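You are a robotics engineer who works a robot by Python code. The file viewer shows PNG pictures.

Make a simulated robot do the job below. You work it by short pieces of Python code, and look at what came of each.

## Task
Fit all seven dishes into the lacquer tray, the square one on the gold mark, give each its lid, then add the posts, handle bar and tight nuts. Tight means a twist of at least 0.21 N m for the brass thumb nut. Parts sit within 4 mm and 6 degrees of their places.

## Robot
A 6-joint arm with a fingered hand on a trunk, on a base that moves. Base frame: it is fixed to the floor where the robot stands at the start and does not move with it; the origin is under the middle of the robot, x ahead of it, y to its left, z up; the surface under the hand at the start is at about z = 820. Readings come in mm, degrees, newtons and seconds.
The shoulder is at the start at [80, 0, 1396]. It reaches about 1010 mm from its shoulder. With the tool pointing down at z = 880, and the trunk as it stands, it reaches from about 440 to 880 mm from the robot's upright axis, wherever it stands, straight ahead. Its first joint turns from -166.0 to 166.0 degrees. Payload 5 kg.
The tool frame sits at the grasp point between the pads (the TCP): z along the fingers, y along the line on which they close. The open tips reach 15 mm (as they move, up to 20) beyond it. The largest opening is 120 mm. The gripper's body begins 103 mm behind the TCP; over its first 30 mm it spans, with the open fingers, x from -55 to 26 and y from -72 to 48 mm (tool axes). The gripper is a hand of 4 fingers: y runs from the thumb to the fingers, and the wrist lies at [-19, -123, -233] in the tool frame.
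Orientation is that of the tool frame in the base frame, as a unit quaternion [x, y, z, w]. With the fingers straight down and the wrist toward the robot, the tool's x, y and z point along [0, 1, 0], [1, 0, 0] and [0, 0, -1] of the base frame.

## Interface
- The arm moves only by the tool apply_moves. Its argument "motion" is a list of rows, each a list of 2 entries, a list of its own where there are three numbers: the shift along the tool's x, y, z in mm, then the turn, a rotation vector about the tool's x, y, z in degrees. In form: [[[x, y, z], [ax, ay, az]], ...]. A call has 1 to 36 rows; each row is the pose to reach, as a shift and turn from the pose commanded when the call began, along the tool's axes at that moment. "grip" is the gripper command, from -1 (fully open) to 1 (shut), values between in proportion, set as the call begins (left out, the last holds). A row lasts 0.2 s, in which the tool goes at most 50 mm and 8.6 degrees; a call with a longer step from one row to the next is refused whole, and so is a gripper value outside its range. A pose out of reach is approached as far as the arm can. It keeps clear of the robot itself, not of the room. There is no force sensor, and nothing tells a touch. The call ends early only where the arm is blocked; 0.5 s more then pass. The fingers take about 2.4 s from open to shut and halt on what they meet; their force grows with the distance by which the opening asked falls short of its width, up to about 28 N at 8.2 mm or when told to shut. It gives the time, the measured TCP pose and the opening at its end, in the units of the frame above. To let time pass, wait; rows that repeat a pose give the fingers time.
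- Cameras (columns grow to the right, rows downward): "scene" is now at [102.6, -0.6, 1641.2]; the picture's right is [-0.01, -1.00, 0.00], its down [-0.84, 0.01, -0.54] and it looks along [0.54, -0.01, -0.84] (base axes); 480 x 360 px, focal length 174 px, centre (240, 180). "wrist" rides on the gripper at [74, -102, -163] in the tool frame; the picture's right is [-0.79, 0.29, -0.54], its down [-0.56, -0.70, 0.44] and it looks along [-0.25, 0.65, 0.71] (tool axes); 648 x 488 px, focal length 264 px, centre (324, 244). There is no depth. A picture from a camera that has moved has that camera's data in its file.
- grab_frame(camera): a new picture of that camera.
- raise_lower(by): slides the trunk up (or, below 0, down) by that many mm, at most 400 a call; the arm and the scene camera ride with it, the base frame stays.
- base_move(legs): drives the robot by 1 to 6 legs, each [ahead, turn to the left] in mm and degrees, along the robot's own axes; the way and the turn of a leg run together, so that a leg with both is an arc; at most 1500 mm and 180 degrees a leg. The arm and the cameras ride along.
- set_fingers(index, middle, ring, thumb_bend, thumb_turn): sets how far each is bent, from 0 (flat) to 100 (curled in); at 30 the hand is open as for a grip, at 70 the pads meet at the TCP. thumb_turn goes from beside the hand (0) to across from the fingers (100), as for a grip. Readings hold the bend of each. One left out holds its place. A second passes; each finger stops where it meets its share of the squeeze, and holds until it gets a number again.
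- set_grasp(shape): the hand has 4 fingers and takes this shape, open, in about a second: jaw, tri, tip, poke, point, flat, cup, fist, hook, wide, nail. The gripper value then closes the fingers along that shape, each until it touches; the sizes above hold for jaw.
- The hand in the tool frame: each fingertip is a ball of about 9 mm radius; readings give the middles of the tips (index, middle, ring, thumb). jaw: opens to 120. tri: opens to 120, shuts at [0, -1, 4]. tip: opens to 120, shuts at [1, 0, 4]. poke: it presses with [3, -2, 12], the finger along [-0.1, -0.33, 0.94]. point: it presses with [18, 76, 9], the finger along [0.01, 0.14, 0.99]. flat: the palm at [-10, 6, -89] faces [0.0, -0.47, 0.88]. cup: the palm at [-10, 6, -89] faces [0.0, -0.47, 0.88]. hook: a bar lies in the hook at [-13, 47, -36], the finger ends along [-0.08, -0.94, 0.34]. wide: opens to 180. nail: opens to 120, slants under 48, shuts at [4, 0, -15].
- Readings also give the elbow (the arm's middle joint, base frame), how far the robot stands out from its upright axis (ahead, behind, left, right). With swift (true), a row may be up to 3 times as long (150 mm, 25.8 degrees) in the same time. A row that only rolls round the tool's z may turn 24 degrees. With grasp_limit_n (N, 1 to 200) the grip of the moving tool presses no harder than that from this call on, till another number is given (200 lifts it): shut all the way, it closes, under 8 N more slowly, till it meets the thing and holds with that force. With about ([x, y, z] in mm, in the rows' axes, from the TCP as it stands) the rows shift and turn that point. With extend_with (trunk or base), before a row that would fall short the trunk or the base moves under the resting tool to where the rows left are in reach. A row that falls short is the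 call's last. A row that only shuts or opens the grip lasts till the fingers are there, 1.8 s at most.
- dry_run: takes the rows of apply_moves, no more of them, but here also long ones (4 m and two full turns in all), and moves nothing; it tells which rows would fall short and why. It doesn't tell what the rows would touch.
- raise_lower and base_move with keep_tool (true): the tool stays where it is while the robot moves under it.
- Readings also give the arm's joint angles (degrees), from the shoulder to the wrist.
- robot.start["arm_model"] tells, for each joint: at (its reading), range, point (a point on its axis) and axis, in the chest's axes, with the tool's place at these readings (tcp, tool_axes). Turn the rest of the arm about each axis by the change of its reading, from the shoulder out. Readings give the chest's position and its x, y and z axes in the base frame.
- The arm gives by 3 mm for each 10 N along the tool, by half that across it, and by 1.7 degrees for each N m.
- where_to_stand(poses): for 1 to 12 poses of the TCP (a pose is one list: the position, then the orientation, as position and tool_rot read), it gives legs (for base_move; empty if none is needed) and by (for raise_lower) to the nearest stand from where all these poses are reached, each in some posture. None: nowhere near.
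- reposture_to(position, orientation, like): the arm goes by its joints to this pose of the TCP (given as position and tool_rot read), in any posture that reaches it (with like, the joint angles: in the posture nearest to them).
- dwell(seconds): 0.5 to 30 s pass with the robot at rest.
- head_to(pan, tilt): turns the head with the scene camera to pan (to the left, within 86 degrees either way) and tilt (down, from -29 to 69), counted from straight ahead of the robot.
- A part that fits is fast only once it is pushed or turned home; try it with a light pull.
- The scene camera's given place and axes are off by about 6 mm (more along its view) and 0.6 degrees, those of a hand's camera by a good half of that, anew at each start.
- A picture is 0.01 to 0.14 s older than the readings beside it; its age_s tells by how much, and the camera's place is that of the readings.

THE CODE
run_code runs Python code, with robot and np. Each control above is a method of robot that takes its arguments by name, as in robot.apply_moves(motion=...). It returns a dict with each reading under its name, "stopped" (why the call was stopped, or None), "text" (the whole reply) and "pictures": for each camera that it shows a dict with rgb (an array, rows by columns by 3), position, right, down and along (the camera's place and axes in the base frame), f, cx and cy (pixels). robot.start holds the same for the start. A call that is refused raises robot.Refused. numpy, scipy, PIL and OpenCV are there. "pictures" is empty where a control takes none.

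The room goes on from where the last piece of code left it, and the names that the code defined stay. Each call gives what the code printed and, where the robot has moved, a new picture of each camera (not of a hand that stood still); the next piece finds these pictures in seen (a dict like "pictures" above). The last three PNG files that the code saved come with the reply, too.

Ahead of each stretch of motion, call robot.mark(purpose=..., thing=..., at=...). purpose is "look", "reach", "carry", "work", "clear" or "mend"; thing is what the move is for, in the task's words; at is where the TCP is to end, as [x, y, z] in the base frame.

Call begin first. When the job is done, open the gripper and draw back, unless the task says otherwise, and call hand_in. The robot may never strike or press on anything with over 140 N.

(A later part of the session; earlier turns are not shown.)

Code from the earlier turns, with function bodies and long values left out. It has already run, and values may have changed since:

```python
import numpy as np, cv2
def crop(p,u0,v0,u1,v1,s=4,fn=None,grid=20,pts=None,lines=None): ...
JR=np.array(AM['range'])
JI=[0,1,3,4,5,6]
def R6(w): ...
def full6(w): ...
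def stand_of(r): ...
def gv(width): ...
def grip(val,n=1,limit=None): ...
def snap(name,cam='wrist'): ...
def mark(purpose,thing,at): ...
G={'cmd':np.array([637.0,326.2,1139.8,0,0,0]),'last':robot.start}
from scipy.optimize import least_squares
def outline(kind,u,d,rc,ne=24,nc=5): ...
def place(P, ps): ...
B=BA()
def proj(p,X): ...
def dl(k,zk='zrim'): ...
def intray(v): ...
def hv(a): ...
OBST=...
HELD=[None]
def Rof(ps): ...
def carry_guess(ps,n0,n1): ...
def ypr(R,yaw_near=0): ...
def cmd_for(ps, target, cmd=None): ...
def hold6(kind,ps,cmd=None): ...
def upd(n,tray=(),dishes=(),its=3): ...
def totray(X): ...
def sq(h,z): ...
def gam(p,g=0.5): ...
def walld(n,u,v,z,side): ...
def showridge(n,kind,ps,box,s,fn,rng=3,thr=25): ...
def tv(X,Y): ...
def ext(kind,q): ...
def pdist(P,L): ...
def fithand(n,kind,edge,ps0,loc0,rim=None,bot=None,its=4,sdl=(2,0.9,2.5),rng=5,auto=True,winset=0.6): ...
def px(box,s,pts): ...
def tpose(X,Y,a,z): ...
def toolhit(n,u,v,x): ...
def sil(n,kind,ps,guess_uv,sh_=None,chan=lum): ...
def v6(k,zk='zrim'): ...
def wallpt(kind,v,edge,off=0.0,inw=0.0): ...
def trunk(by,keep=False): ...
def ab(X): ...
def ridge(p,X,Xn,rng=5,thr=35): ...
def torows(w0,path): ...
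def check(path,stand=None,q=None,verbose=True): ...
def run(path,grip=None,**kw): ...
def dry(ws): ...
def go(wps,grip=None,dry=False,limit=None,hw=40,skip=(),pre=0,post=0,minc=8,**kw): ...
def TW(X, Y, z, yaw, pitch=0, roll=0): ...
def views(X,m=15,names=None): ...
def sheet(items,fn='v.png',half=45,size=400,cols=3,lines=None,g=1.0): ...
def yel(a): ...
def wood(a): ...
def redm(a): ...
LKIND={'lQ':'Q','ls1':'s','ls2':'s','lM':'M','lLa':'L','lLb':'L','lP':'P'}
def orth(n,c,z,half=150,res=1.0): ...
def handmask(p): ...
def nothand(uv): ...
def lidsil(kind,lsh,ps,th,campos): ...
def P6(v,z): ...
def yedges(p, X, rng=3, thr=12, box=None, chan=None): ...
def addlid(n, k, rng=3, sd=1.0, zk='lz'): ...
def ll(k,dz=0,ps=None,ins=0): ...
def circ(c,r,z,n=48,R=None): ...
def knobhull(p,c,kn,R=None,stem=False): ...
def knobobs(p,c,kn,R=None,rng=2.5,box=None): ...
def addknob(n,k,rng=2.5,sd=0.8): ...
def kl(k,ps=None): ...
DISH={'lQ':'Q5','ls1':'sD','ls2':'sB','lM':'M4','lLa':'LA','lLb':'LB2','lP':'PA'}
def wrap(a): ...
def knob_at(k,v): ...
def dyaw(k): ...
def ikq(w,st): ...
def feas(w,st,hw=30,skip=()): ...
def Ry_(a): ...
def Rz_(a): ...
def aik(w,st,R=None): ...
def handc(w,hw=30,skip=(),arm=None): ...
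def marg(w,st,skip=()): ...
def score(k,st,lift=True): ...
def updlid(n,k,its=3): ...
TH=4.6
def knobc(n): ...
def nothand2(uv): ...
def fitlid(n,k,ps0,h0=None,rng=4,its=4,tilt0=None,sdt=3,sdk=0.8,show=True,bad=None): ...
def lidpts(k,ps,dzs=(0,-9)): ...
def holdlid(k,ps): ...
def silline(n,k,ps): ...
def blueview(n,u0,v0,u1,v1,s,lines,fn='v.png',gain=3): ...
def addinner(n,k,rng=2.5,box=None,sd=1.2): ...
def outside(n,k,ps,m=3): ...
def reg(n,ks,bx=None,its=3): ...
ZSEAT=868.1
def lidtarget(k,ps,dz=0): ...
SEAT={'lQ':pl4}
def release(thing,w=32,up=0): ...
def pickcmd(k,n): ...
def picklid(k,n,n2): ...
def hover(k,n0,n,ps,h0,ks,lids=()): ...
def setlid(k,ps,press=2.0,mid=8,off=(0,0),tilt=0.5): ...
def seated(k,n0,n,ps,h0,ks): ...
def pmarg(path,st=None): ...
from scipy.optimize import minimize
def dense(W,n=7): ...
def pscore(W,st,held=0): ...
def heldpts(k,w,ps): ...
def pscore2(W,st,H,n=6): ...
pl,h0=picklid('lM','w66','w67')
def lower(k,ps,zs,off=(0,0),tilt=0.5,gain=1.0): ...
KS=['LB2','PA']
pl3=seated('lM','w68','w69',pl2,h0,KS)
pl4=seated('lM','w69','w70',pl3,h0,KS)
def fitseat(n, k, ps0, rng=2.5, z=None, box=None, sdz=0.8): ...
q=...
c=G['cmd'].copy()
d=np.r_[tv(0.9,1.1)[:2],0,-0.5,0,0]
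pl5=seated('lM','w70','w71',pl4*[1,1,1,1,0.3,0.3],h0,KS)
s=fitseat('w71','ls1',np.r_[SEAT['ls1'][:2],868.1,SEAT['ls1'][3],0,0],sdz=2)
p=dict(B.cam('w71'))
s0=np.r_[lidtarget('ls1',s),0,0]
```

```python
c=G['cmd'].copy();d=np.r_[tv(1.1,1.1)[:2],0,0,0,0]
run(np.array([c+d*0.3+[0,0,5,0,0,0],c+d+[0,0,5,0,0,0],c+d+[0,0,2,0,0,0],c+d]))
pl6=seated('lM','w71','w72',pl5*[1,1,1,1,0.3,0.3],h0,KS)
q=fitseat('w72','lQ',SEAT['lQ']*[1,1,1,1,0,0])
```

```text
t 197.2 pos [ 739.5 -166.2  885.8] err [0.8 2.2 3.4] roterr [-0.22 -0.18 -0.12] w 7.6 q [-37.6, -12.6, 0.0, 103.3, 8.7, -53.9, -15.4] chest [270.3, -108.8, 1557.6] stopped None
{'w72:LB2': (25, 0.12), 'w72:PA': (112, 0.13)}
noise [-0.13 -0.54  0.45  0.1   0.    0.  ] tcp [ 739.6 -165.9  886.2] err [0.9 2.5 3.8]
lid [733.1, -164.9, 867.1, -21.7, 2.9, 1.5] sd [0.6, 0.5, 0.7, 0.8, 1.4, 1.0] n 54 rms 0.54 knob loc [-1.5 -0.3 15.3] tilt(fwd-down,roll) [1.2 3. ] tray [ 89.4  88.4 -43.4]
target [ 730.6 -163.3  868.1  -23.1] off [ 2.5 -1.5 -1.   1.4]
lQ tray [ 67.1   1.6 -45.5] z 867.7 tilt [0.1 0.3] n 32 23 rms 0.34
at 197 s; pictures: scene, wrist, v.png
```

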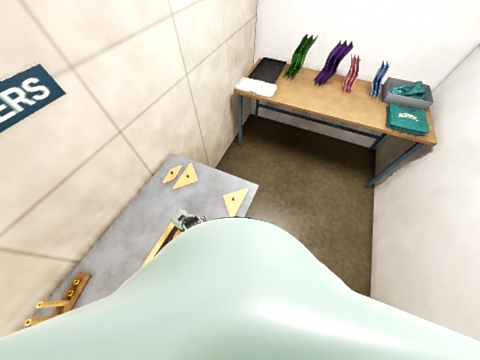

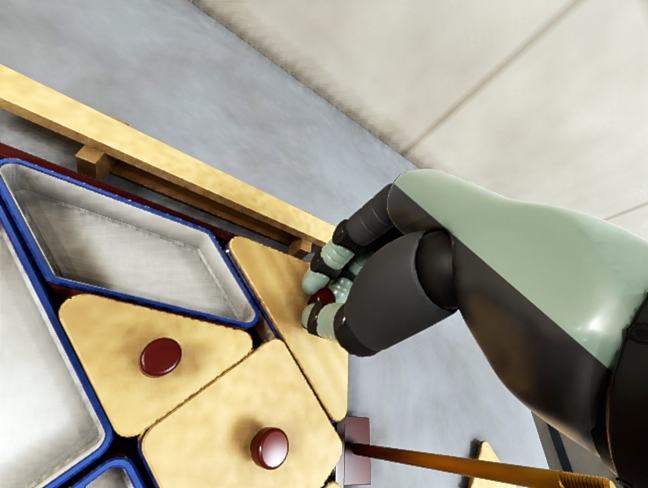

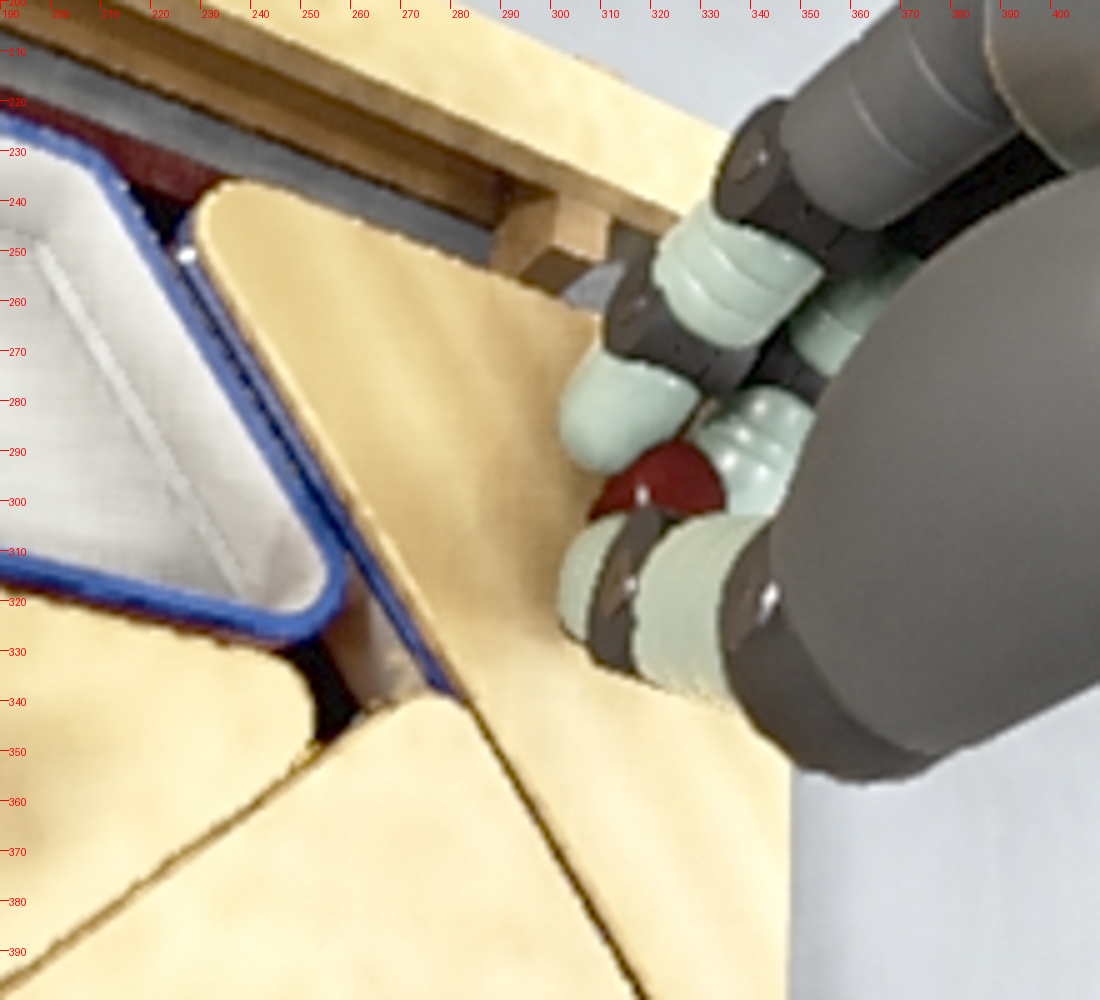

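```python
SEAT['lM']=pl6
release('medium lid',30)
snap('w73');reg('w73',KS)
SEAT['lM']=fitseat('w73','lM',pl6*[1,1,1,1,0,0],sdz=2,box=lambda uv:nothand(uv) and not(uv[1]>335 and uv[0]<335))
st=stand_of(G['last'])
a=knob_at('lLa',B.V['lLa']);b=knob_at('lLa',B.V['LA']);d=dyaw('lLa')
for y0 in (-60,-70):
    w=full6([a[0]-1,a[1]-1.5,871,y0]);c0=G['cmd'].copy()
    wps=[c0+[0,0,48,0,0,0],[815,-270,930,-5],[775,-420,925,-38],w+[0,0,50,0,0,0],w]
    path=go(wps,dry=True,blend=[35,80,80,40]);pmarg(path)
    w1=full6([*a,930,y0]);w2=full6([*b,925,y0+d]);H=heldpts('lLa',w1,P6(B.V['lLa'],911))
    for via in ([[640,-420,935,-95,0],[590,-320,940,-100,8],[560,-220,935,-85,4]],[[640,-420,935,-90,0],[600,-310,935,-98,0],[565,-220,935,-88,0]]):
        print(pscore2([w1]+[full6(v) for v in via]+[w2],st,H).min(0).round(2))
```

```text
t 198.7 pos [ 740.5 -165.8  885. ] err [1.8 2.6 2.6] roterr [-0.22 -0.18 -0.12] w 31.8 q [-37.6, -12.6, 0.0, 103.2, 8.7, -53.7, -15.4] chest [271.5, -108.6, 1558.0] stopped None
{'w73:LB2': (25, 0.14), 'w73:PA': (103, 0.13)}
noise [ 0.16 -0.41  0.61  0.06  0.08 -0.02] tcp [ 740.3 -165.9  885.1] err [1.6 2.5 2.7]
lM tray [ 88.6  88.3 -45.5] z 867.1 tilt [0.3 1. ] n 41 0 rms 0.28
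rows 14 ik err 0.0 qmin [-37. -13.   0.  91. -17. -63. -16.] qmax [ -7.   0.   0. 109.   9. -55.  28.] maxstep 6.0
clear {'rodR': (19, 'palm', 2)} every row is in reach
over -169 el 72 jm 38 arm 99 n 14
[ 1.7   0.55  1.16  3.56 10.46]
[ 1.1   0.21  1.18  3.56 10.46]
rows 16 ik err 0.0 qmin [-37. -13.   0.  90. -24. -66. -16.] qmax [-10.   0.   0. 108.  10. -55.  43.] maxstep 7.1
clear {'rodR': (17, 'palm', 2)} every row is in reach
over -165 el 72 jm 39 arm 98 n 16
[ 1.4   0.55  1.16  3.56 10.2 ]
[ 0.82  0.21  1.18  3.56 10.2 ]
at 199 s; pictures: scene, wrist
```

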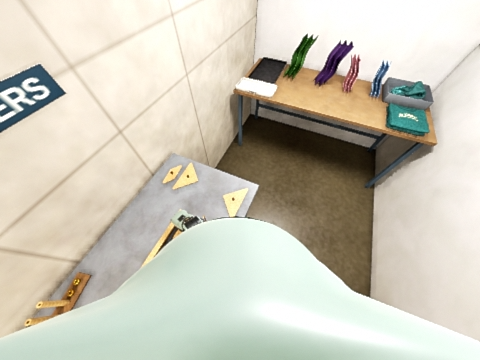

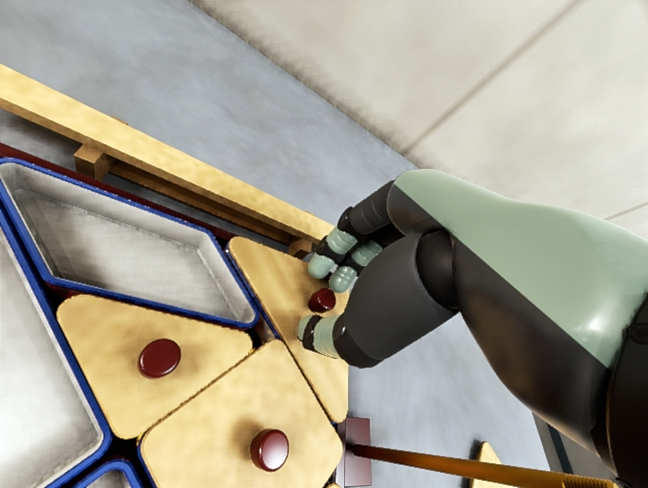

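```python
w=full6([a[0]-1,a[1]-1.5,870,-66]);c0=G['cmd'].copy()
wps=[c0+[8,0,48,0,0,0],[835,-235,930,-3],[790,-420,925,-38],w+[0,0,50,0,0,0],w]
mark('reach','large lid',[*a,848])
go(wps,blend=[30,70,80,40],grip=gv(32),minc=18)
snap('w74');B.cam('w74');updlid('w74','lLa')
crop(B.cam('w74'),100,150,500,488,3,'v.png',lines=[ll('lLa')]+kl('lLa'))
print(pickcmd('lLa','w74'))
```

```text
rows 15 ik err 0.0 qmin [-37. -12.   0.  90. -21. -64. -16.] qmax [ -9.   2.   0. 108.   9. -55.  37.] maxstep 6.5
clear {'rodR': (26, 'palm', 0)} every row is in reach
t 202.1 pos [ 697.6 -479.2  876.1] err [0.3 0.9 6.1] roterr [-0.34 -0.07 -0.21] w 33.2 q [-9.3, -1.6, 0.0, 91.2, -21.9, -58.4, 37.9] chest [271.4, -108.6, 1558.0] stopped None
{'w74:lLa': (24, 0.1)}
lLa [ 688.3 -482.1   19.9] lz [829.3   5. ] noise [-0.11 -0.41 -0.02  0.08 -0.02  0.02] tcp [ 698.4 -478.4  875.3] cmd [ 697.3 -480.1  870.   -66.     0.     0. ]
[ 696.12007691 -477.98511182  842.72410082  -66.            0.
    0.        ]
at 202 s; pictures: scene, wrist, v.png
```

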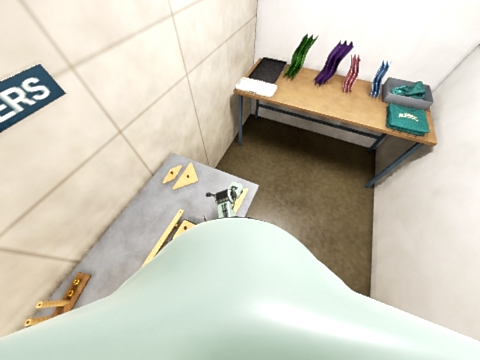

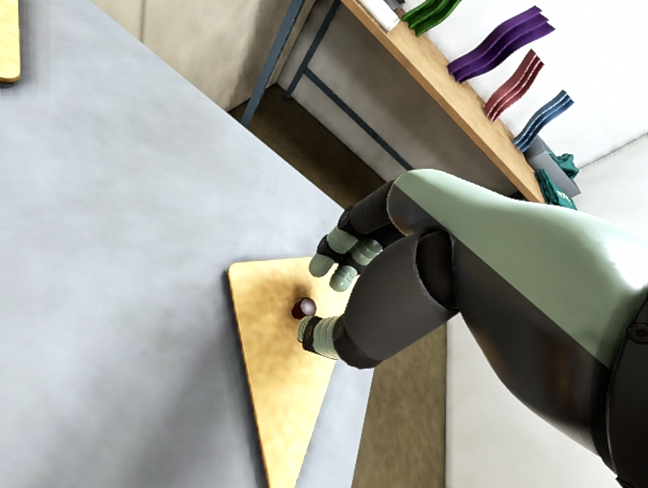

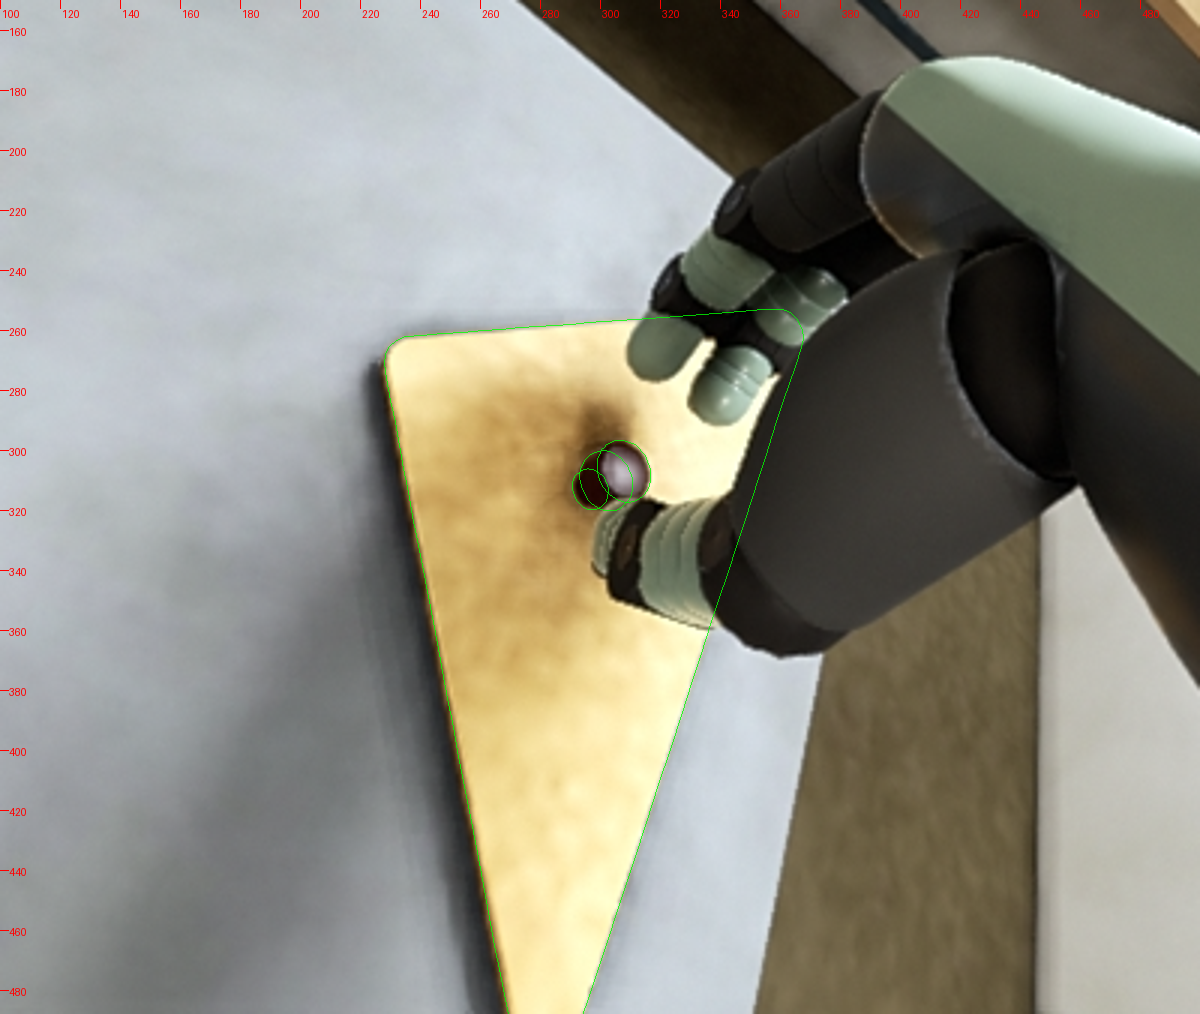

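```python
c=pickcmd('lLa','w74');c[2]+=0.6
go([c],v=60);grip(1,n=2,limit=16);snap('w75');B.cam('w75');print(G['last']['fingertips'])
pl=fitlid('w75','lLa',P6(B.V['lLa'],B.V['lz'][0]),sdt=0.7);holdlid('lLa',pl);h0=G['h']
c0=G['cmd'].copy();c=cmd_for(pl,lidtarget('lLa',pl,16));c[4:]=0;print(c)
wps=[c0+[0,0,78,0,0,0],[640,-420,930,-93,0],[590,-320,940,-100,8],[560,-220,938,-86,4],c+[0,0,30,0,0,0],c]
path=go(wps,dry=True,blend=[35,50,50,50,30]);pmarg(path);print(path.round(0))
print([round((HELD[0]@R6(w).T+w[:3])[:,2].min()) for w in path])
```

```text
rows 2 ik err 0.0 qmin [ -9.  -1.   0.  85. -23. -55.  39.] qmax [ -9.  -1.   0.  87. -22. -53.  40.] maxstep 2.3
clear {'rodR': (60, 'cam', 1)} every row is in reach
t 202.8 pos [ 695.3 -476.3  848. ] err [-0.8  1.7  4.7] roterr [-0.34 -0.07 -0.21] w 33.2 q [-9.4, -1.5, 0.0, 86.3, -23.2, -54.2, 40.1] chest [271.7, -108.7, 1558.0] stopped None
t 204.9 pos [ 695.2 -476.1  848.1] err [-0.9  1.9  4.8] roterr [-0.45 -0.1  -0.21] w 10.2 q [-9.4, -1.6, 0.0, 86.4, -23.2, -54.1, 40.2] chest [271.7, -108.7, 1558.0] stopped None
[[10.5, 11.0, 3.8], [-12.1, 12.0, 4.0], [-33.3, -6.9, -74.3], [-0.2, -14.9, 3.4]]
lid [685.9, -481.7, 829.1, 18.4, 0.0, -0.4] sd [0.3, 0.4, 0.4, 0.4, 0.6, 0.8] n 47 rms 0.21 knob loc [-0.1  1.9 15.7] tilt(fwd-down,roll) [-0.1  0.4] tray [366.5 -72.3  -3.2]
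[ 547.32916639 -143.0074958   898.25674517  -62.74536734    0.
    0.        ]
rows 16 ik err 0.0 qmin [ -84.  -27.    0.   87.  -44. -105.   37.] qmax [ -9.  -1.   0. 120. -21. -55. 101.] maxstep 10.5
clear {'rodL': (57, 'cam', 15), 'rodR': (31, 'held', 9)} every row is in reach
over -155 el 85 jm 10 arm 92 n 16
[[ 696. -478.  854.  -66.    0.    0.]
 [ 696. -478.  878.  -66.    0.    0.]
 [ 692. -474.  916.  -68.    0.    0.]
 [ 677. -458.  924.  -75.    0.    0.]
 [ 661. -442.  927.  -83.    0.    0.]
 [ 643. -420.  930.  -90.    0.    0.]
 [ 622. -384.  934.  -96.    3.    0.]
 [ 603. -346.  937.  -98.    6.    0.]
 [ 587. -306.  939.  -97.    7.    0.]
 [ 574. -266.  939.  -92.    6.    0.]
 [ 562. -225.  938.  -86.    4.    0.]
 [ 556. -195.  935.  -78.    3.    0.]
 [ 552. -170.  932.  -71.    1.    0.]
 [ 548. -149.  927.  -65.    0.    0.]
 [ 547. -143.  907.  -63.    0.    0.]
 [ 547. -143.  898.  -63.    0.    0.]]
[830, 855, 892, 901, 903, 905, 904, 902, 901, 903, 905, 906, 905, 903, 883, 875]
at 205 s; pictures: scene, wrist
```

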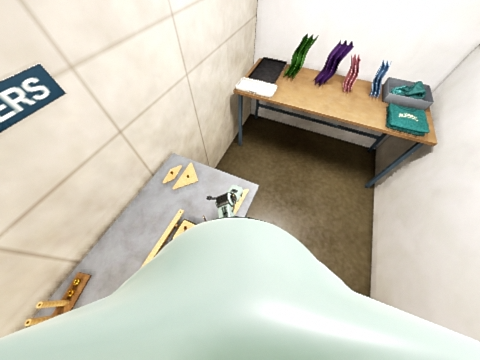

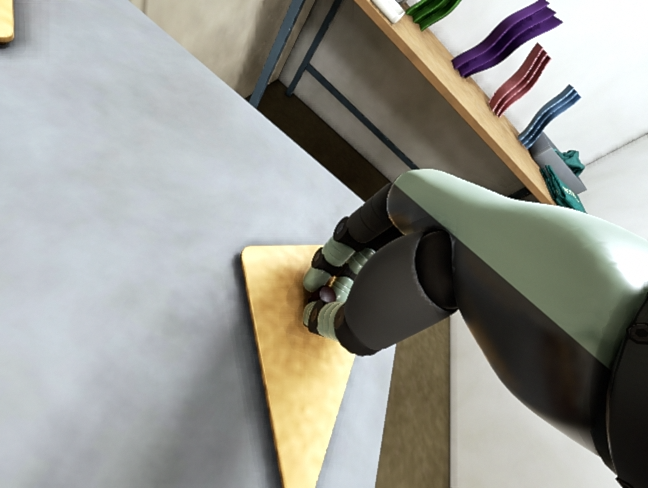

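```python
c[2]+=2
wps=[c0+[0,0,82,0,0,0],[642,-420,934,-94,0],[592,-320,945,-100,8],[560,-220,943,-87,4],c+[0,0,33,0,0,0],c]
mark('carry','large lid',[547,-143,886])
go(wps,blend=[35,50,50,50,30],minc=20)
pl2=hover('lLa','w75','w76',pl,h0,['LB2','PA','LA'])
crop(B.cam('w76'),100,170,420,488,3,'v.png',lines=[silline('w76','lLa',pl2)]+[dl(d,'ztr') for d in ['LB2','PA','LA']]+[ll('lQ',0,SEAT['lQ']),ll('ls2',0,SEAT['ls2'])])
```

```text
rows 16 ik err 0.0 qmin [ -84.  -27.    0.   87.  -44. -106.   37.] qmax [ -9.  -1.   0. 121. -21. -55. 101.] maxstep 10.5
clear {'rodL': (59, 'cam', 15), 'rodR': (31, 'held', 9)} every row is in reach
t 208.7 pos [ 549.2 -142.5  903.4] err [1.9 0.5 3.1] roterr [-0.36  0.03 -0.32] w 9.7 q [-84.2, -26.5, 0.0, 116.2, -36.5, -97.9, 100.8] chest [271.4, -108.6, 1558.0] stopped None
{'w76:LB2': (54, 0.25), 'w76:PA': (86, 0.15)}
noise [-0.15 -0.56 -0.03  0.07 -0.06 -0.09] tcp [ 548.8 -141.7  903.3] err [1.4 1.3 3.1]
lid [538.7, -147.4, 884.2, 20.4, 0.3, -0.4] sd [0.8, 0.9, 0.7, 0.9, 2.4, 2.2] n 25 rms 0.2 knob loc [-0.1 -0.  15.7] tilt(fwd-down,roll) [0.1 0.5] tray [  1.5 -85.8  -1.3]
target [ 537.2 -147.3  868.1   21.7] off [ 1.6 -0.1 16.1 -1.3]
at 209 s; pictures: scene, wrist, v.png
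```

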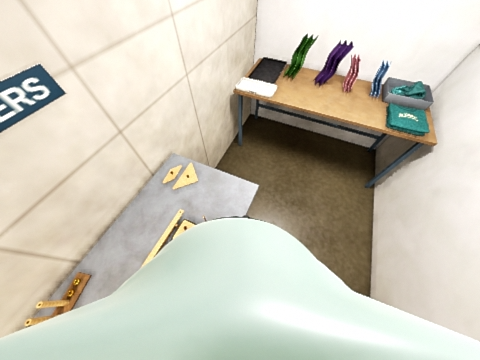

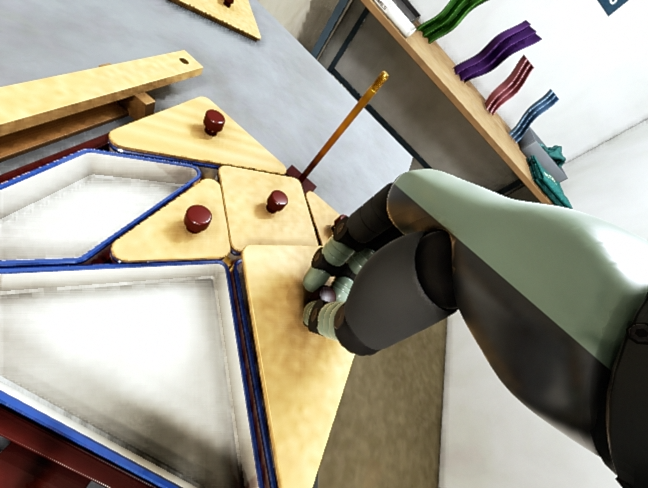

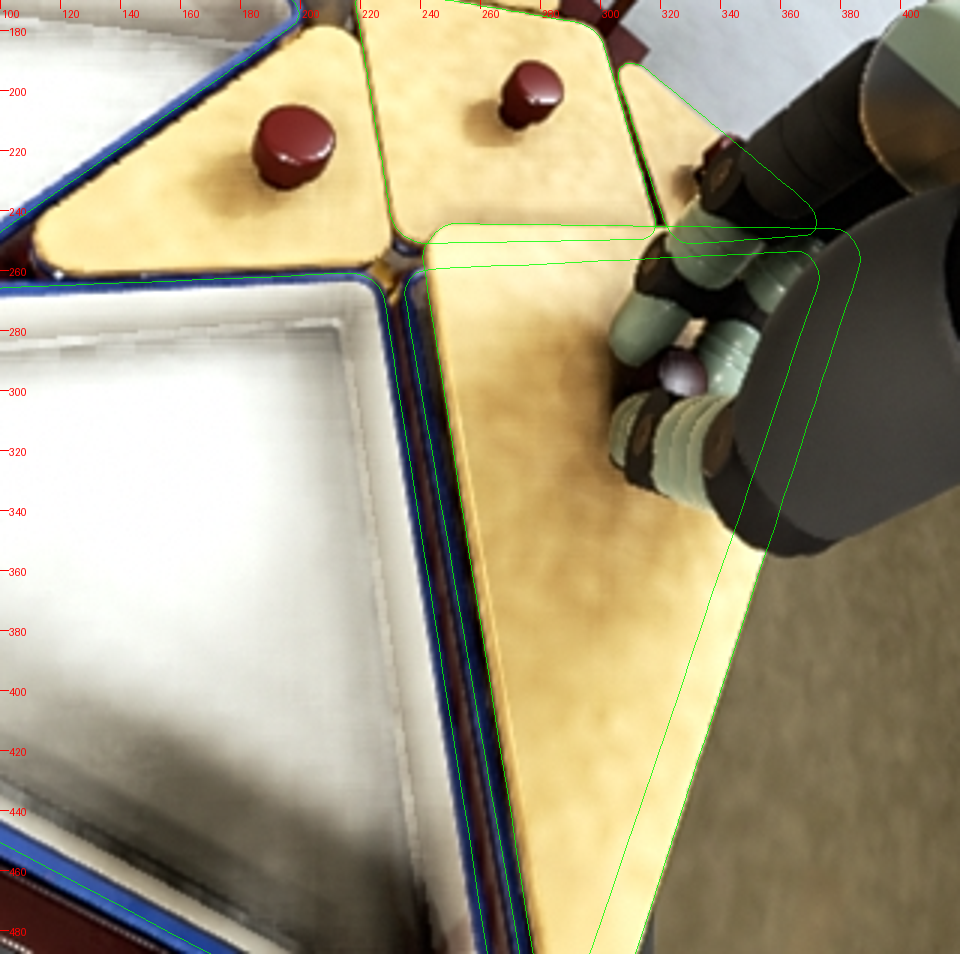

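```python
lower('lLa',pl2,[10,6],off=(-0.5,0),tilt=0.3)
pl3=seated('lLa','w76','w77',pl2,h0,KS)
crop(B.cam('w77'),190,190,400,488,4,'v.png',lines=[silline('w77','lLa',pl3)]+[dl(d,'ztr') for d in ['LA']])
```

```text
every row is in reach {'rodL': (50, 'cam', 1)} [ 5.455e+02 -1.422e+02  8.901e+02 -6.140e+01  0.000e+00 -2.000e-01]
t 209.6 pos [ 546.3 -138.9  892.1] err [0.8 3.3 2. ] roterr [-0.16 -0.07 -0.1 ] w 9.8 q [-85.1, -26.9, 0.0, 114.6, -36.4, -95.9, 101.4] chest [271.7, -108.4, 1558.0] stopped None
{'w77:LB2': (55, 0.25), 'w77:PA': (87, 0.15)}
noise [ 0.15 -0.14 -0.76 -0.07 -0.06 -0.05] tcp [ 547.3 -139.8  892.9] err [1.8 2.4 2.7]
lid [538.2, -146.2, 873.2, 23.5, 1.3, -3.0] sd [1.0, 1.3, 0.9, 1.5, 3.0, 3.4] n 25 rms 0.21 knob loc [ 0.   1.  15.5] tilt(fwd-down,roll) [-0.3  3.2] tray [  0.2 -85.9   1.9]
target [ 537.2 -147.3  868.1   21.7] off [1.  1.1 5.1 1.8]
at 210 s; pictures: scene, wrist, v.png
```

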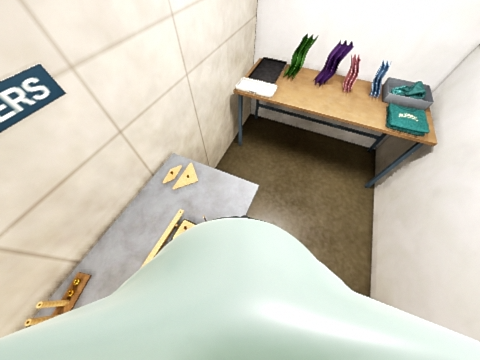

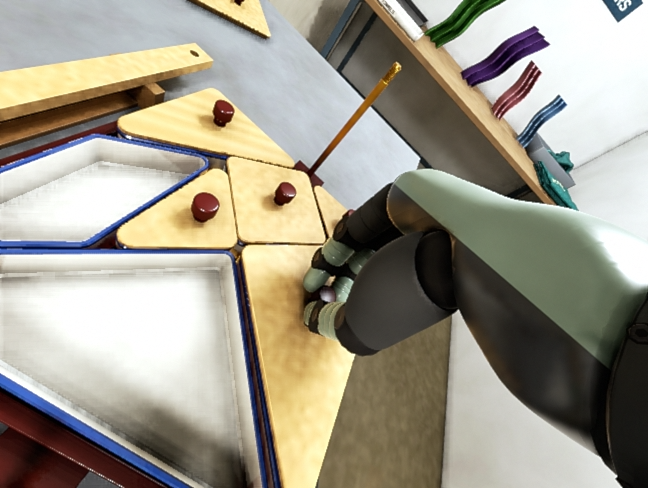

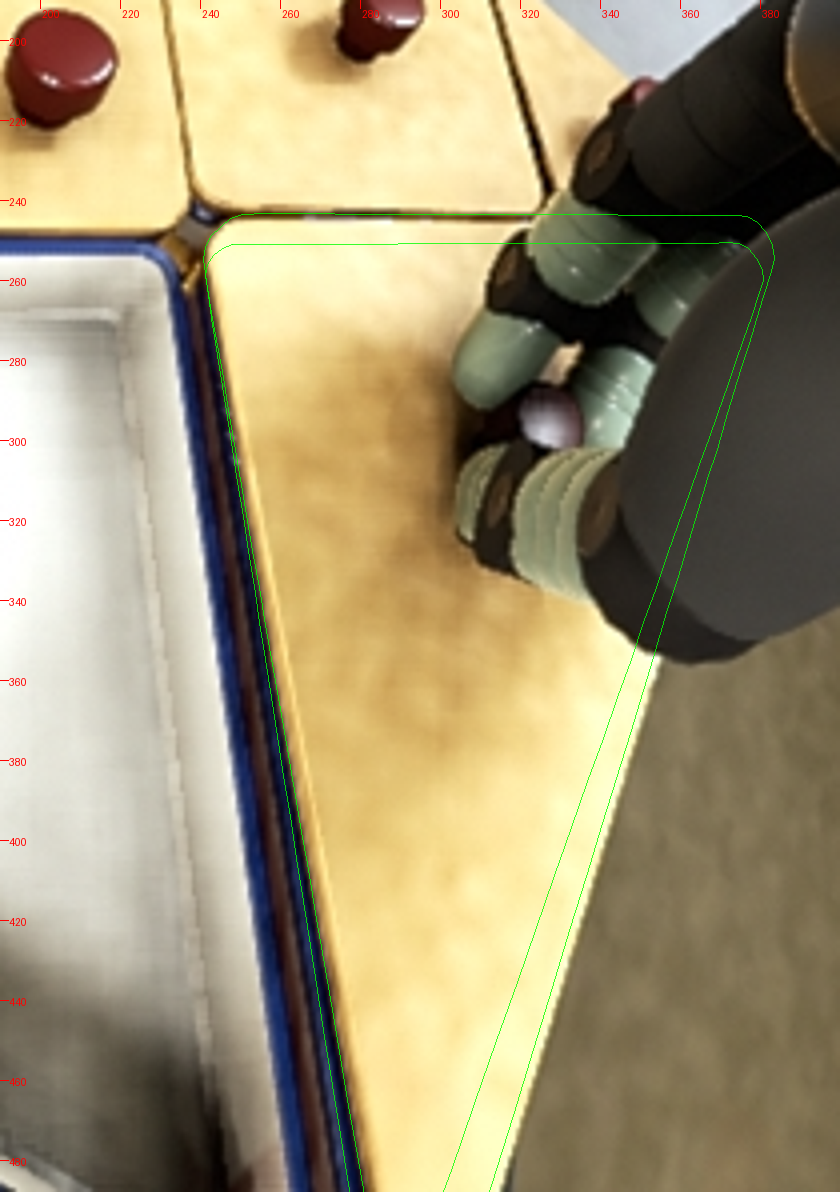

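```python
_yedges=yedges
CH=[None]
def yedges(p,X,rng=3,thr=12,box=None,chan=None): return _yedges(p,X,rng,thr,box,chan or CH[0])
CH[0]=lambda a:1.4*a[...,0]-0.7*a[...,2]
pl2b=fitlid('w76','lLa',pl2,h0=h0,rng=2,sdt=2)
pl3=fitlid('w77','lLa',carry_guess(pl2,'w76','w77'),h0=h0,rng=2,sdt=2)
print(carry_guess(pl2,'w76','w77').round(1),carry_guess(pl,'w75','w77').round(1),lidtarget('lLa',pl3).round(1))
crop(B.cam('w77'),190,190,400,488,4,'v.png',lines=[silline('w77','lLa',pl3)])
```

```text
lid [538.6, -147.5, 884.0, 20.5, 0.6, -0.7] sd [0.4, 0.5, 0.5, 0.4, 1.2, 0.9] n 36 rms 0.17 knob loc [ 0.2  0.  15.8] tilt(fwd-down,roll) [0.1 0.9] tray [  1.6 -86.   -1.2]
lid [537.3, -146.1, 873.6, 22.5, 1.6, -0.8] sd [0.4, 0.6, 0.5, 0.5, 1.0, 1.1] n 47 rms 0.3 knob loc [ 0.3  1.1 15.4] tilt(fwd-down,roll) [1.1 1.5] tray [ -0.2 -86.7   0.8]
[ 5.374e+02 -1.457e+02  8.737e+02  2.190e+01  3.000e-01 -4.000e-01] [ 5.377e+02 -1.468e+02  8.735e+02  2.310e+01  2.000e-01 -2.000e-01] [ 537.2 -147.3  868.1   21.7]
at 210 s; pictures: v.png
```

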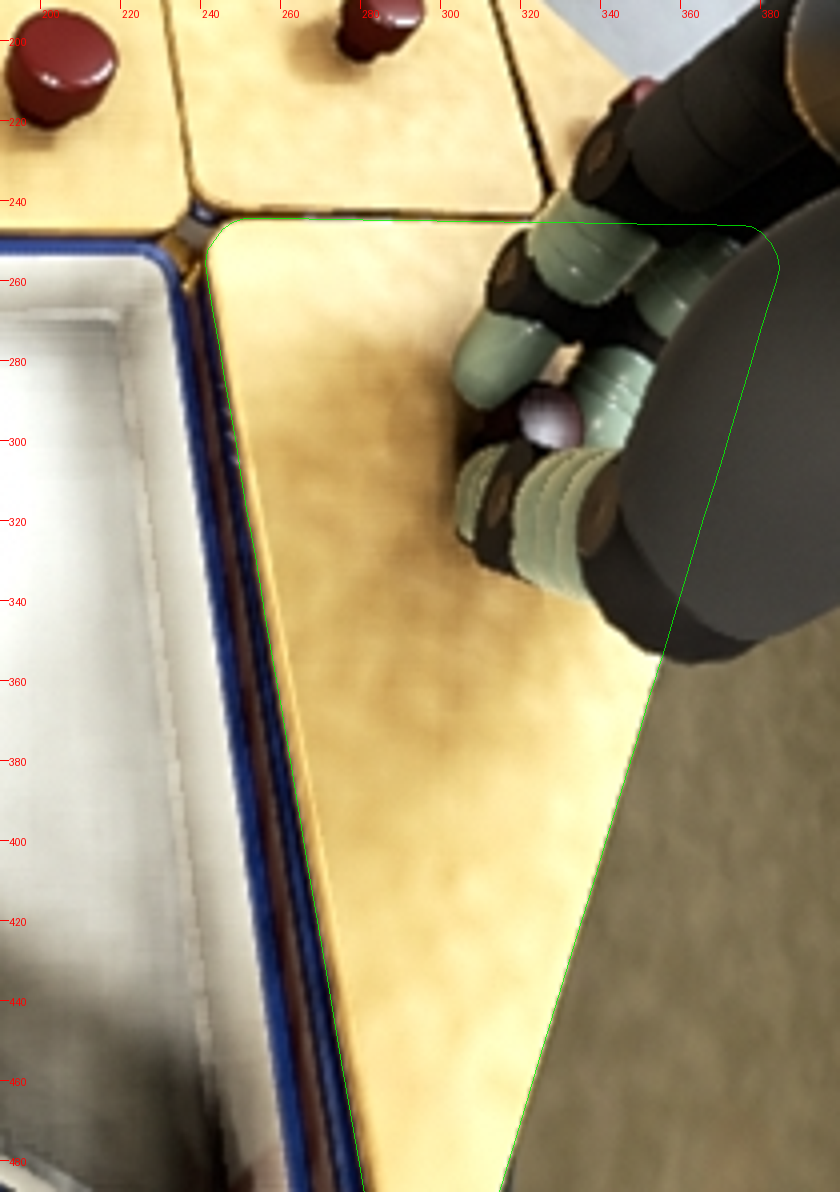

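```python
mark('work','large lid',[547,-141,886])
pl3[3]=22.3
lower('lLa',pl3,[3,-2.5],off=(-0.6,0),tilt=0.3)
pl4=seated('lLa','w77','w78',pl3,h0,KS)
crop(B.cam('w78'),190,190,400,488,4,'v.png',lines=[silline('w78','lLa',pl4)])
```

```text
every row is in reach {'rodL': (43, 'cam', 1)} [ 5.453e+02 -1.428e+02  8.821e+02 -6.200e+01  3.000e-01 -6.000e-01]
t 210.3 pos [ 546.6 -140.9  884.4] err [1.3 1.9 2.3] roterr [-0.09 -0.05 -0.09] w 9.8 q [-85.0, -26.2, 0.0, 113.1, -36.4, -95.9, 102.0] chest [271.3, -108.9, 1558.0] stopped None
{'w78:LB2': (52, 0.28), 'w78:PA': (84, 0.17)}
noise [ 0.31 -0.57 -0.29 -0.06  0.01 -0.04] tcp [ 547.1 -140.4  886.2] err [1.8 2.4 4.2]
lid [537.0, -148.1, 866.7, 22.3, 0.4, -1.1] sd [0.5, 0.6, 0.4, 0.5, 1.0, 1.3] n 47 rms 0.23 knob loc [ 0.7  2.1 15.7] tilt(fwd-down,roll) [-0.2  1.1] tray [  1.6 -87.6   0.7]
target [ 537.2 -147.3  868.1   21.7] off [-0.1 -0.8 -1.4  0.6]
at 210 s; pictures: scene, wrist, v.png
```

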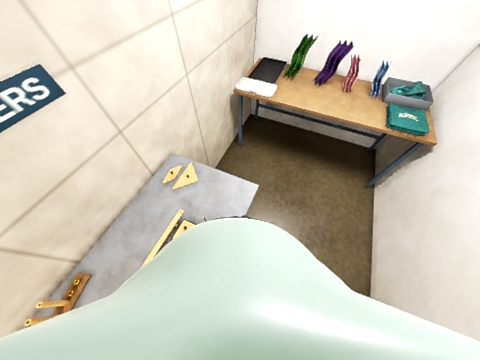

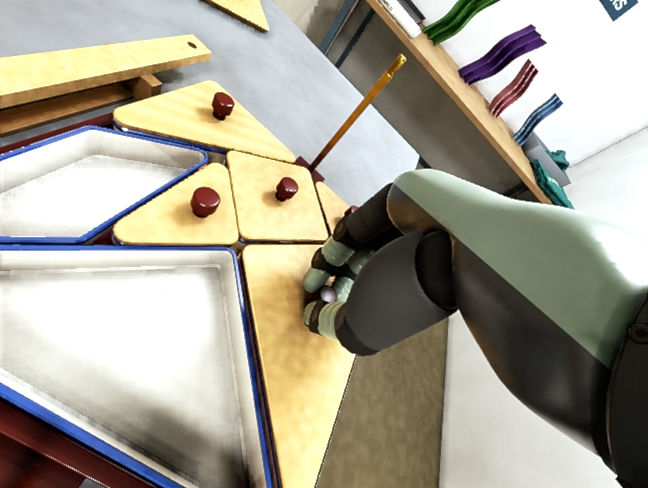

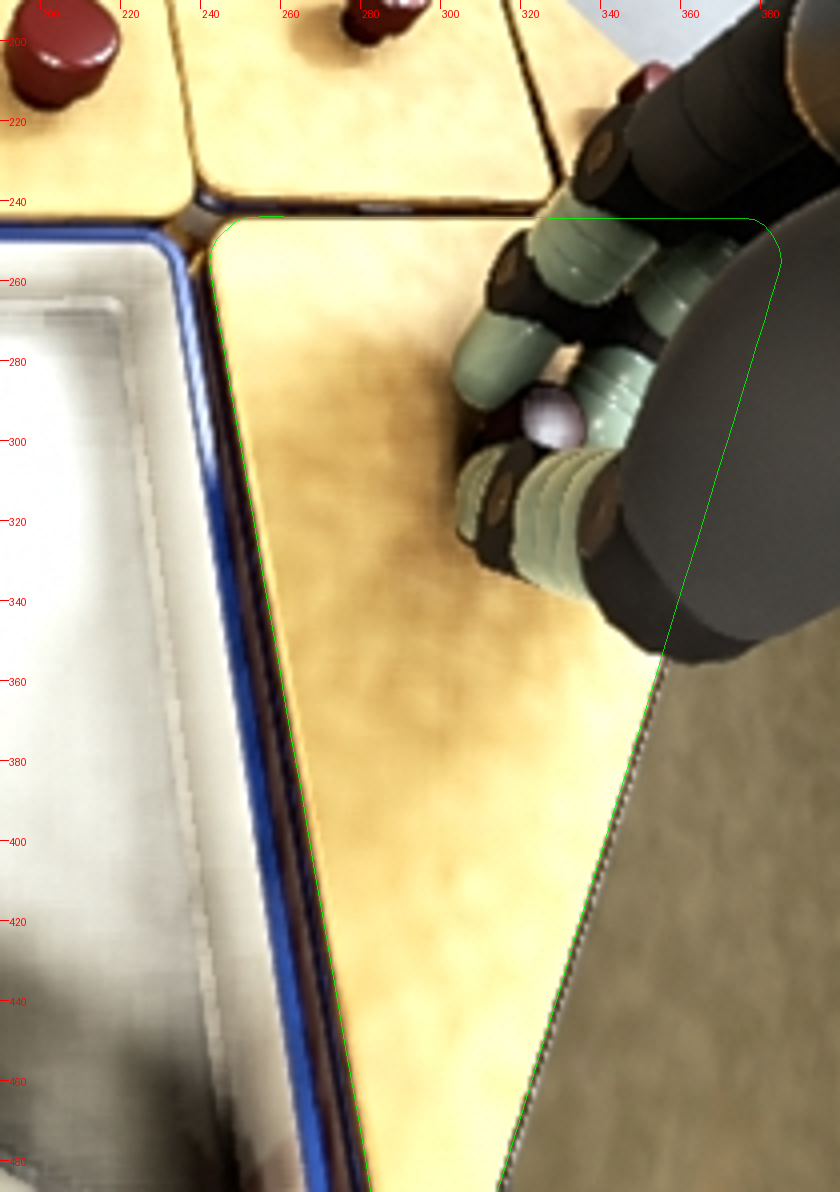

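```python
SEAT['lLa']=pl4
release('large lid',30)
st=stand_of(G['last'])
for cz in (1310,1340,1370):
  s_=(*st[:3],cz)
  for k,ys in (('lLb',(-90,-75,-60,-30,-15,0)),('lP',(-40,-25,-10,5))):
    a=knob_at(k,B.V[k]);b=knob_at(k,B.V[DISH[k]]);d=dyaw(k)
    for y in ys:
        w1=full6([*a,845,y]);w2=full6([*b,900,y+d]);m1=marg(w1,s_);m2=marg(w2,s_)
        print(cz,k,y,round(y+d),[(round(m['over']),round(m['el']),round(m['jm']),round(m['arm']),round(handc(w))) for m,w in((m1,w1),(m2,w2))],aik(w2,s_)[2].round(0))
```

```text
t 212.0 pos [ 547.1 -140.3  885.6] err [1.8 2.5 3.5] roterr [ 0.02 -0.03  0.02] w 30.1 q [-84.9, -26.2, 0.0, 113.0, -36.3, -95.7, 102.0] chest [271.5, -108.5, 1558.0] stopped None
1310 lLb -90 -2 [(-26, -261, 26, 50, 99), (-502, 18, -8, 99, 46)] [ 262. -216.  910.]
1310 lLb -75 13 [(-53, -238, 30, 16, 99), (-509, 43, -9, 99, 53)] [ 242. -209.  913.]
1310 lLb -60 28 [(-77, -223, 35, -5, 99), (-507, 65, -8, 99, 54)] [ 240. -190.  912.]
1310 lLb -30 58 [(-100, -216, 42, -29, 99), (-474, 55, -3, 99, 38)] [ 288. -165.  903.]
1310 lLb -15 73 [(-97, -224, 44, -22, 99), (-450, 34, -4, 99, 28)] [ 321. -164.  901.]
1310 lLb 0 88 [(-86, -239, 43, -7, 99), (-423, 11, -11, 99, 24)] [ 353. -164.  902.]
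1310 lP -40 -47 [(-15, -272, 33, 71, 99), (-376, -6, -7, 33, 65)] [ 388. -122.  908.]
1310 lP -25 -32 [(-23, -271, 38, 49, 99), (-402, -2, 0, 54, 68)] [ 368. -139.  904.]
1310 lP -10 -17 [(-21, -281, 37, 47, 99), (-422, 4, 6, 76, 64)] [ 351. -152.  902.]
1310 lP 5 -2 [(-11, -303, 29, 69, 99), (-434, 11, 4, 97, 49)] [ 340. -160.  901.]
1340 lLb -90 -2 [(-15, -264, 31, 80, 99), (-480, 22, -4, 99, 46)] [ 240. -233.  947.]
1340 lLb -75 13 [(-43, -237, 34, 38, 99), (-487, 52, -5, 99, 53)] [ 218. -221.  951.]
1340 lLb -60 28 [(-66, -221, 39, 13, 99), (-484, 78, -4, 99, 54)] [ 214. -197.  949.]
1340 lLb -30 58 [(-88, -212, 47, -9, 99), (-454, 73, 1, 99, 38)] [ 261. -166.  937.]
1340 lLb -15 73 [(-86, -220, 48, -5, 99), (-431, 52, 1, 99, 28)] [ 296. -164.  932.]
1340 lLb 0 88 [(-75, -235, 47, 9, 99), (-406, 28, -7, 99, 24)] [ 329. -164.  931.]
1340 lP -40 -47 [(-5, -279, 23, 99, 99), (-361, -2, -3, 43, 65)] [ 371. -134.  934.]
1340 lP -25 -32 [(-13, -275, 31, 81, 99), (-386, 3, 4, 62, 68)] [ 349. -151.  932.]
1340 lP -10 -17 [(-11, -286, 30, 81, 99), (-405, 11, 9, 82, 64)] [ 330. -164.  931.]
1340 lP 5 -2 [(-1, -317, 14, 99, 99), (-416, 21, 7, 99, 49)] [ 317. -169.  931.]
1370 lLb -90 -2 [(-4, -273, 22, 99, 99), (-457, 25, 0, 99, 46)] [ 224. -245.  983.]
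1370 lLb -75 13 [(-31, -239, 38, 62, 99), (-463, 58, -1, 99, 53)] [ 200. -231.  988.]
1370 lLb -60 28 [(-54, -220, 43, 34, 99), (-460, 88, 0, 99, 54)] [ 194. -203.  986.]
1370 lLb -30 58 [(-76, -209, 51, 11, 99), (-433, 88, 4, 99, 38)] [ 240. -167.  971.]
1370 lLb -15 73 [(-74, -217, 53, 15, 99), (-411, 67, 6, 99, 28)] [ 275. -164.  965.]
1370 lLb 0 88 [(-63, -234, 52, 29, 99), (-387, 42, -2, 99, 24)] [ 309. -164.  962.]
1370 lP -40 -47 [(6, -290, 10, 99, 99), (-345, 1, 1, 52, 65)] [ 356. -145.  963.]
1370 lP -25 -32 [(-2, -289, 17, 99, 99), (-368, 8, 9, 69, 68)] [ 333. -161.  961.]
1370 lP -10 -17 [(0, -306, 11, 99, 99), (-386, 18, 12, 88, 64)] [ 312. -173.  962.]
1370 lP 5 -2 [(10, -317, 10, 99, 99), (-397, 29, 10, 99, 49)] [ 298. -177.  962.]
at 212 s; pictures: scene, wrist
```

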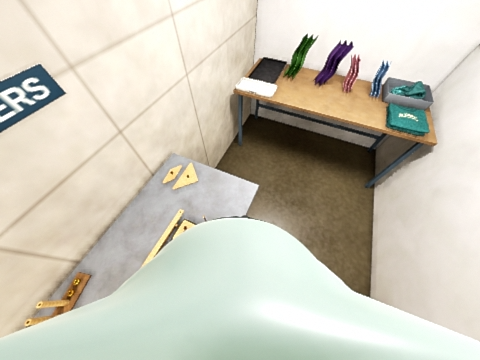

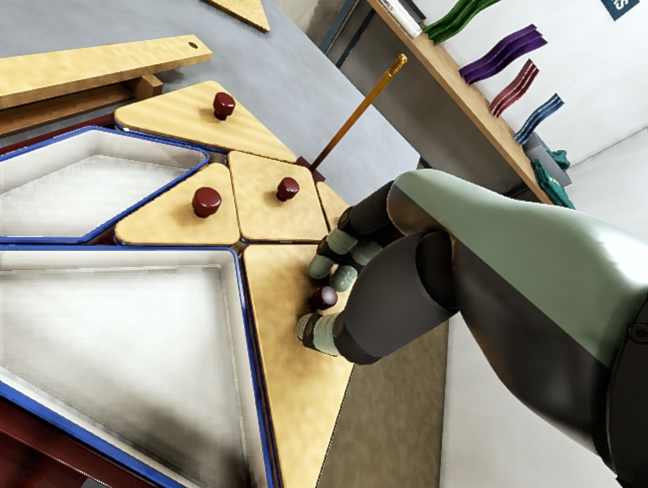

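```python
RL=np.array(OBST['rodL'][:2],float);RR=np.array(OBST['rodR'][:2],float)
def okp(w,s_,m0=(5,88,3)):
    q,over,elb,W=aik(w,s_);el=409*np.sin(np.radians(-q[1]))*np.cos(np.radians(q[0]))
    return over<-m0[0] and el<m0[1] and np.min(np.minimum(q-JR[:,0],JR[:,1]-q)[JI])>m0[2]
def yawrange(p,s_,step=6):
    sh=np.array(s_[:2])+80*hv(s_[2]);rad=np.degrees(np.arctan2(p[1]-sh[1],p[0]-sh[0]))
    ys=rad+np.arange(-174,175,step);ok=np.array([okp(full6([*p,y]),s_) for y in ys]);best=(0,0,0);i=0
    while i<len(ys):
        if ok[i]:
            j=i
            while j+1<len(ys) and ok[j+1]: j+=1
            if ys[j]-ys[i]>best[0]: best=(round(ys[j]-ys[i]),round(ys[i]),round(ys[j]))
            i=j
        i+=1
    return best
for x,y in [(328,-164),(250,-90),(250,0),(200,-50),(150,-100),(200,50),(150,0),(100,-100),(100,-200),(120,-310),(150,100),(100,50)]:
    h=10;s_=(*(np.array([x,y])-80*hv(h)),h,1558)
    print((x,y),'rodL',round(np.hypot(*(RL-[x,y]))),yawrange([*RL,992],s_),'rodR',round(np.hypot(*(RR-[x,y]))),yawrange([*RR,992],s_),'| post hover',yawrange([*RL,1115],s_),yawrange([*RR,1115],s_),'| nut dist',round(np.hypot(901-x,358-y)),round(np.hypot(876-x,392-y)),'post',round(np.hypot(822-x,462-y)))
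```

```text
(328, -164) rodL 306 (18, -31, -13) rodR 364 (54, 8, 62) | post hover (6, 77, 83) (96, -64, 32) | nut dist 775 781 post 797
(250, -90) rodL 333 (30, 71, 101) rodR 462 (174, -106, 68) | post hover (18, 47, 65) (114, -76, 38) | nut dist 790 790 post 795
(250, 0) rodL 310 (24, 61, 85) rodR 503 (192, -122, 70) | post hover (6, 43, 49) (126, -92, 34) | nut dist 743 739 post 735
(200, -50) rodL 368 (48, 44, 92) rodR 524 (204, -120, 84) | post hover (96, -34, 62) (138, -90, 48) | nut dist 811 808 post 806
(150, -100) rodL 430 (174, -65, 109) rodR 553 (246, -119, 127) | post hover (108, -35, 73) (150, -89, 61) | nut dist 880 877 post 876
(200, 50) rodL 358 (48, 28, 76) rodR 572 (240, -147, 93) | post hover (96, -50, 46) (150, -105, 45) | nut dist 766 758 post 746
(150, 0) rodL 409 (168, -79, 89) rodR 590 (246, -159, 87) | post hover (108, -49, 59) (162, -105, 57) | nut dist 832 825 post 815
(100, -100) rodL 478 (186, -73, 113) rodR 600 (234, -142, 92) | post hover (120, -43, 77) (168, -94, 74) | nut dist 923 919 post 915
(100, -200) rodL 516 (204, -69, 135) rodR 581 (258, -144, 114) | post hover (132, -39, 93) (156, -78, 78) | nut dist 976 976 post 980
(120, -310) rodL 559 (246, -70, 176) rodR 559 (246, -103, 143) | post hover (150, -34, 116) (150, -67, 83) | nut dist 1028 1032 post 1043
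(150, 100) rodL 412 (168, -93, 75) rodR 641 (186, -137, 49) | post hover (108, -63, 45) (198, -125, 73) | nut dist 794 783 post 763
(100, 50) rodL 458 (174, -86, 88) rodR 658 (174, -125, 49) | post hover (114, -56, 58) (198, -125, 73) | nut dist 858 848 post 831
at 212 s; pictures: none, as the robot has not moved
```

```python
k='lLb';a=knob_at(k,B.V[k]);b=knob_at(k,B.V[DISH[k]]);d=dyaw(k)
for cz in (1440,1470):
  s_=(*st[:3],cz)
  for y0 in (-85,-72,-15,-5):
    w0=full6([*a,843,y0]);w1=full6([*a,930,y0]);w2=full6([*b,922,y0+d]);H=heldpts(k,w1,P6(B.V[k],911))
    mk=lambda x:[w1]+[full6([x[3*i],x[3*i+1],930,x[3*i+2]]) for i in range(2)]+[w2]
    def cost(x):
        W=mk(x);S=pscore2(W,s_,H);return np.log(np.exp(-4*S).sum())/4+0.004*np.abs(np.diff(np.array(W)[:,3:5],axis=0)).sum()+0.003*np.linalg.norm(np.diff(np.array(W)[:,:2],axis=0),axis=1).sum()
    f=minimize(cost,[880,-220,y0+d*0.45,700,-50,y0+d*0.9],method='Powell',options=dict(maxfev=250,xtol=0.5,ftol=1e-3))
    print(cz,y0,f.x.round(0),pscore2(mk(f.x),s_,H).min(0).round(2),round(f.fun,2),'pick over',round(marg(w0,s_)['over']),round(marg(w0,s_)['arm']))
```

```text
1440 -85 [ 859. -217.  -36.  783. -144.  -36.] [1.53 2.75 0.7  3.03 0.72] 1.55 pick over 18 99
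1440 -72 [ 894. -219.  -37.  796. -120.  -36.] [1.53 1.38 0.63 2.95 1.86] 1.52 pick over -4 99
1440 -15 [ 832. -212.  -15.  819. -204.   28.] [1.31 0.61 1.57 2.19 3.76] 1.43 pick over -40 67
1440 -5 [ 836. -214.   43.  682.  -84.   45.] [1.12 1.69 0.8  2.3  3.43] 1.37 pick over -34 76
1470 -85 [ 825. -219.  -34.  678. -107.  -29.] [1.53 2.88 1.27 3.49 0.13] 1.89 pick over 32 99
1470 -72 [ 873. -220.  -28.  729.  -73.  -28.] [1.53 1.22 1.21 3.37 1.25] 1.2 pick over 11 99
1470 -15 [ 836. -220.  -15.  717. -124.   67.] [1.31 0.15 1.45 2.77 3.11] 1.88 pick over -24 92
1470 -5 [ 802. -188.    2.  796. -181.   26.] [1.12 1.21 1.35 2.77 2.79] 1.11 pick over -18 99
at 212 s; pictures: none, as the robot has not moved
```

```python
s_=(*st[:3],1438);y0=-68
print(marg(full6([*a,843,y0]),s_))
w1=full6([*a,930,y0]);w2=full6([*b,922,y0+d]);H=heldpts(k,w1,P6(B.V[k],911))
for via in ([[850,-200,930,-35],[690,-70,930,-12]],[[830,-185,930,-30],[670,-55,930,0]]):
    W=[w1]+[full6(v) for v in via]+[w2,full6([*b,883,y0+d])];S=pscore2(W,s_,H);print(S.min(0).round(2),S.argmin(0))
w=full6([a[0]-1,a[1]-1.5,870+120,y0]);c0=G['cmd'].copy()
wps=[c0+[0,0,55,0,0,0],[700,-120,960,-62],[860,-215,985,-64],w]
path=go(wps,dry=True,blend=[35,80,80]);pmarg(path)
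```

```text
{'over': np.float64(-10.825260903371827), 'el': np.float64(-244.63355779513006), 'jm': np.float64(29.47570517868396), 'arm': 99, 'ez': np.float64(1185.2672393632035), 'q': array([-34.29016188,  46.3817869 ,   0.        ,  31.47570518,
       -35.64840741, -61.54246936,  71.22060234])}
[1.53 0.52 0.6  2.82 2.21] [18 24 18  2  0]
[1.53 0.52 0.6  2.78 2.21] [18 24 18  2  0]
rows 17 ik err 0.0 qmin [ -85.  -27.    0.   41.  -38. -101.   63.] qmax [-34.  44.   0. 121. -33. -67. 101.] maxstep 10.4
clear {'rodL': (51, 'cam', 0), 'rodR': (57, 'palm', 5)} every row is in reach
over -24 el 31 jm 14 arm 99 n 17
at 212 s; pictures: scene, wrist
```

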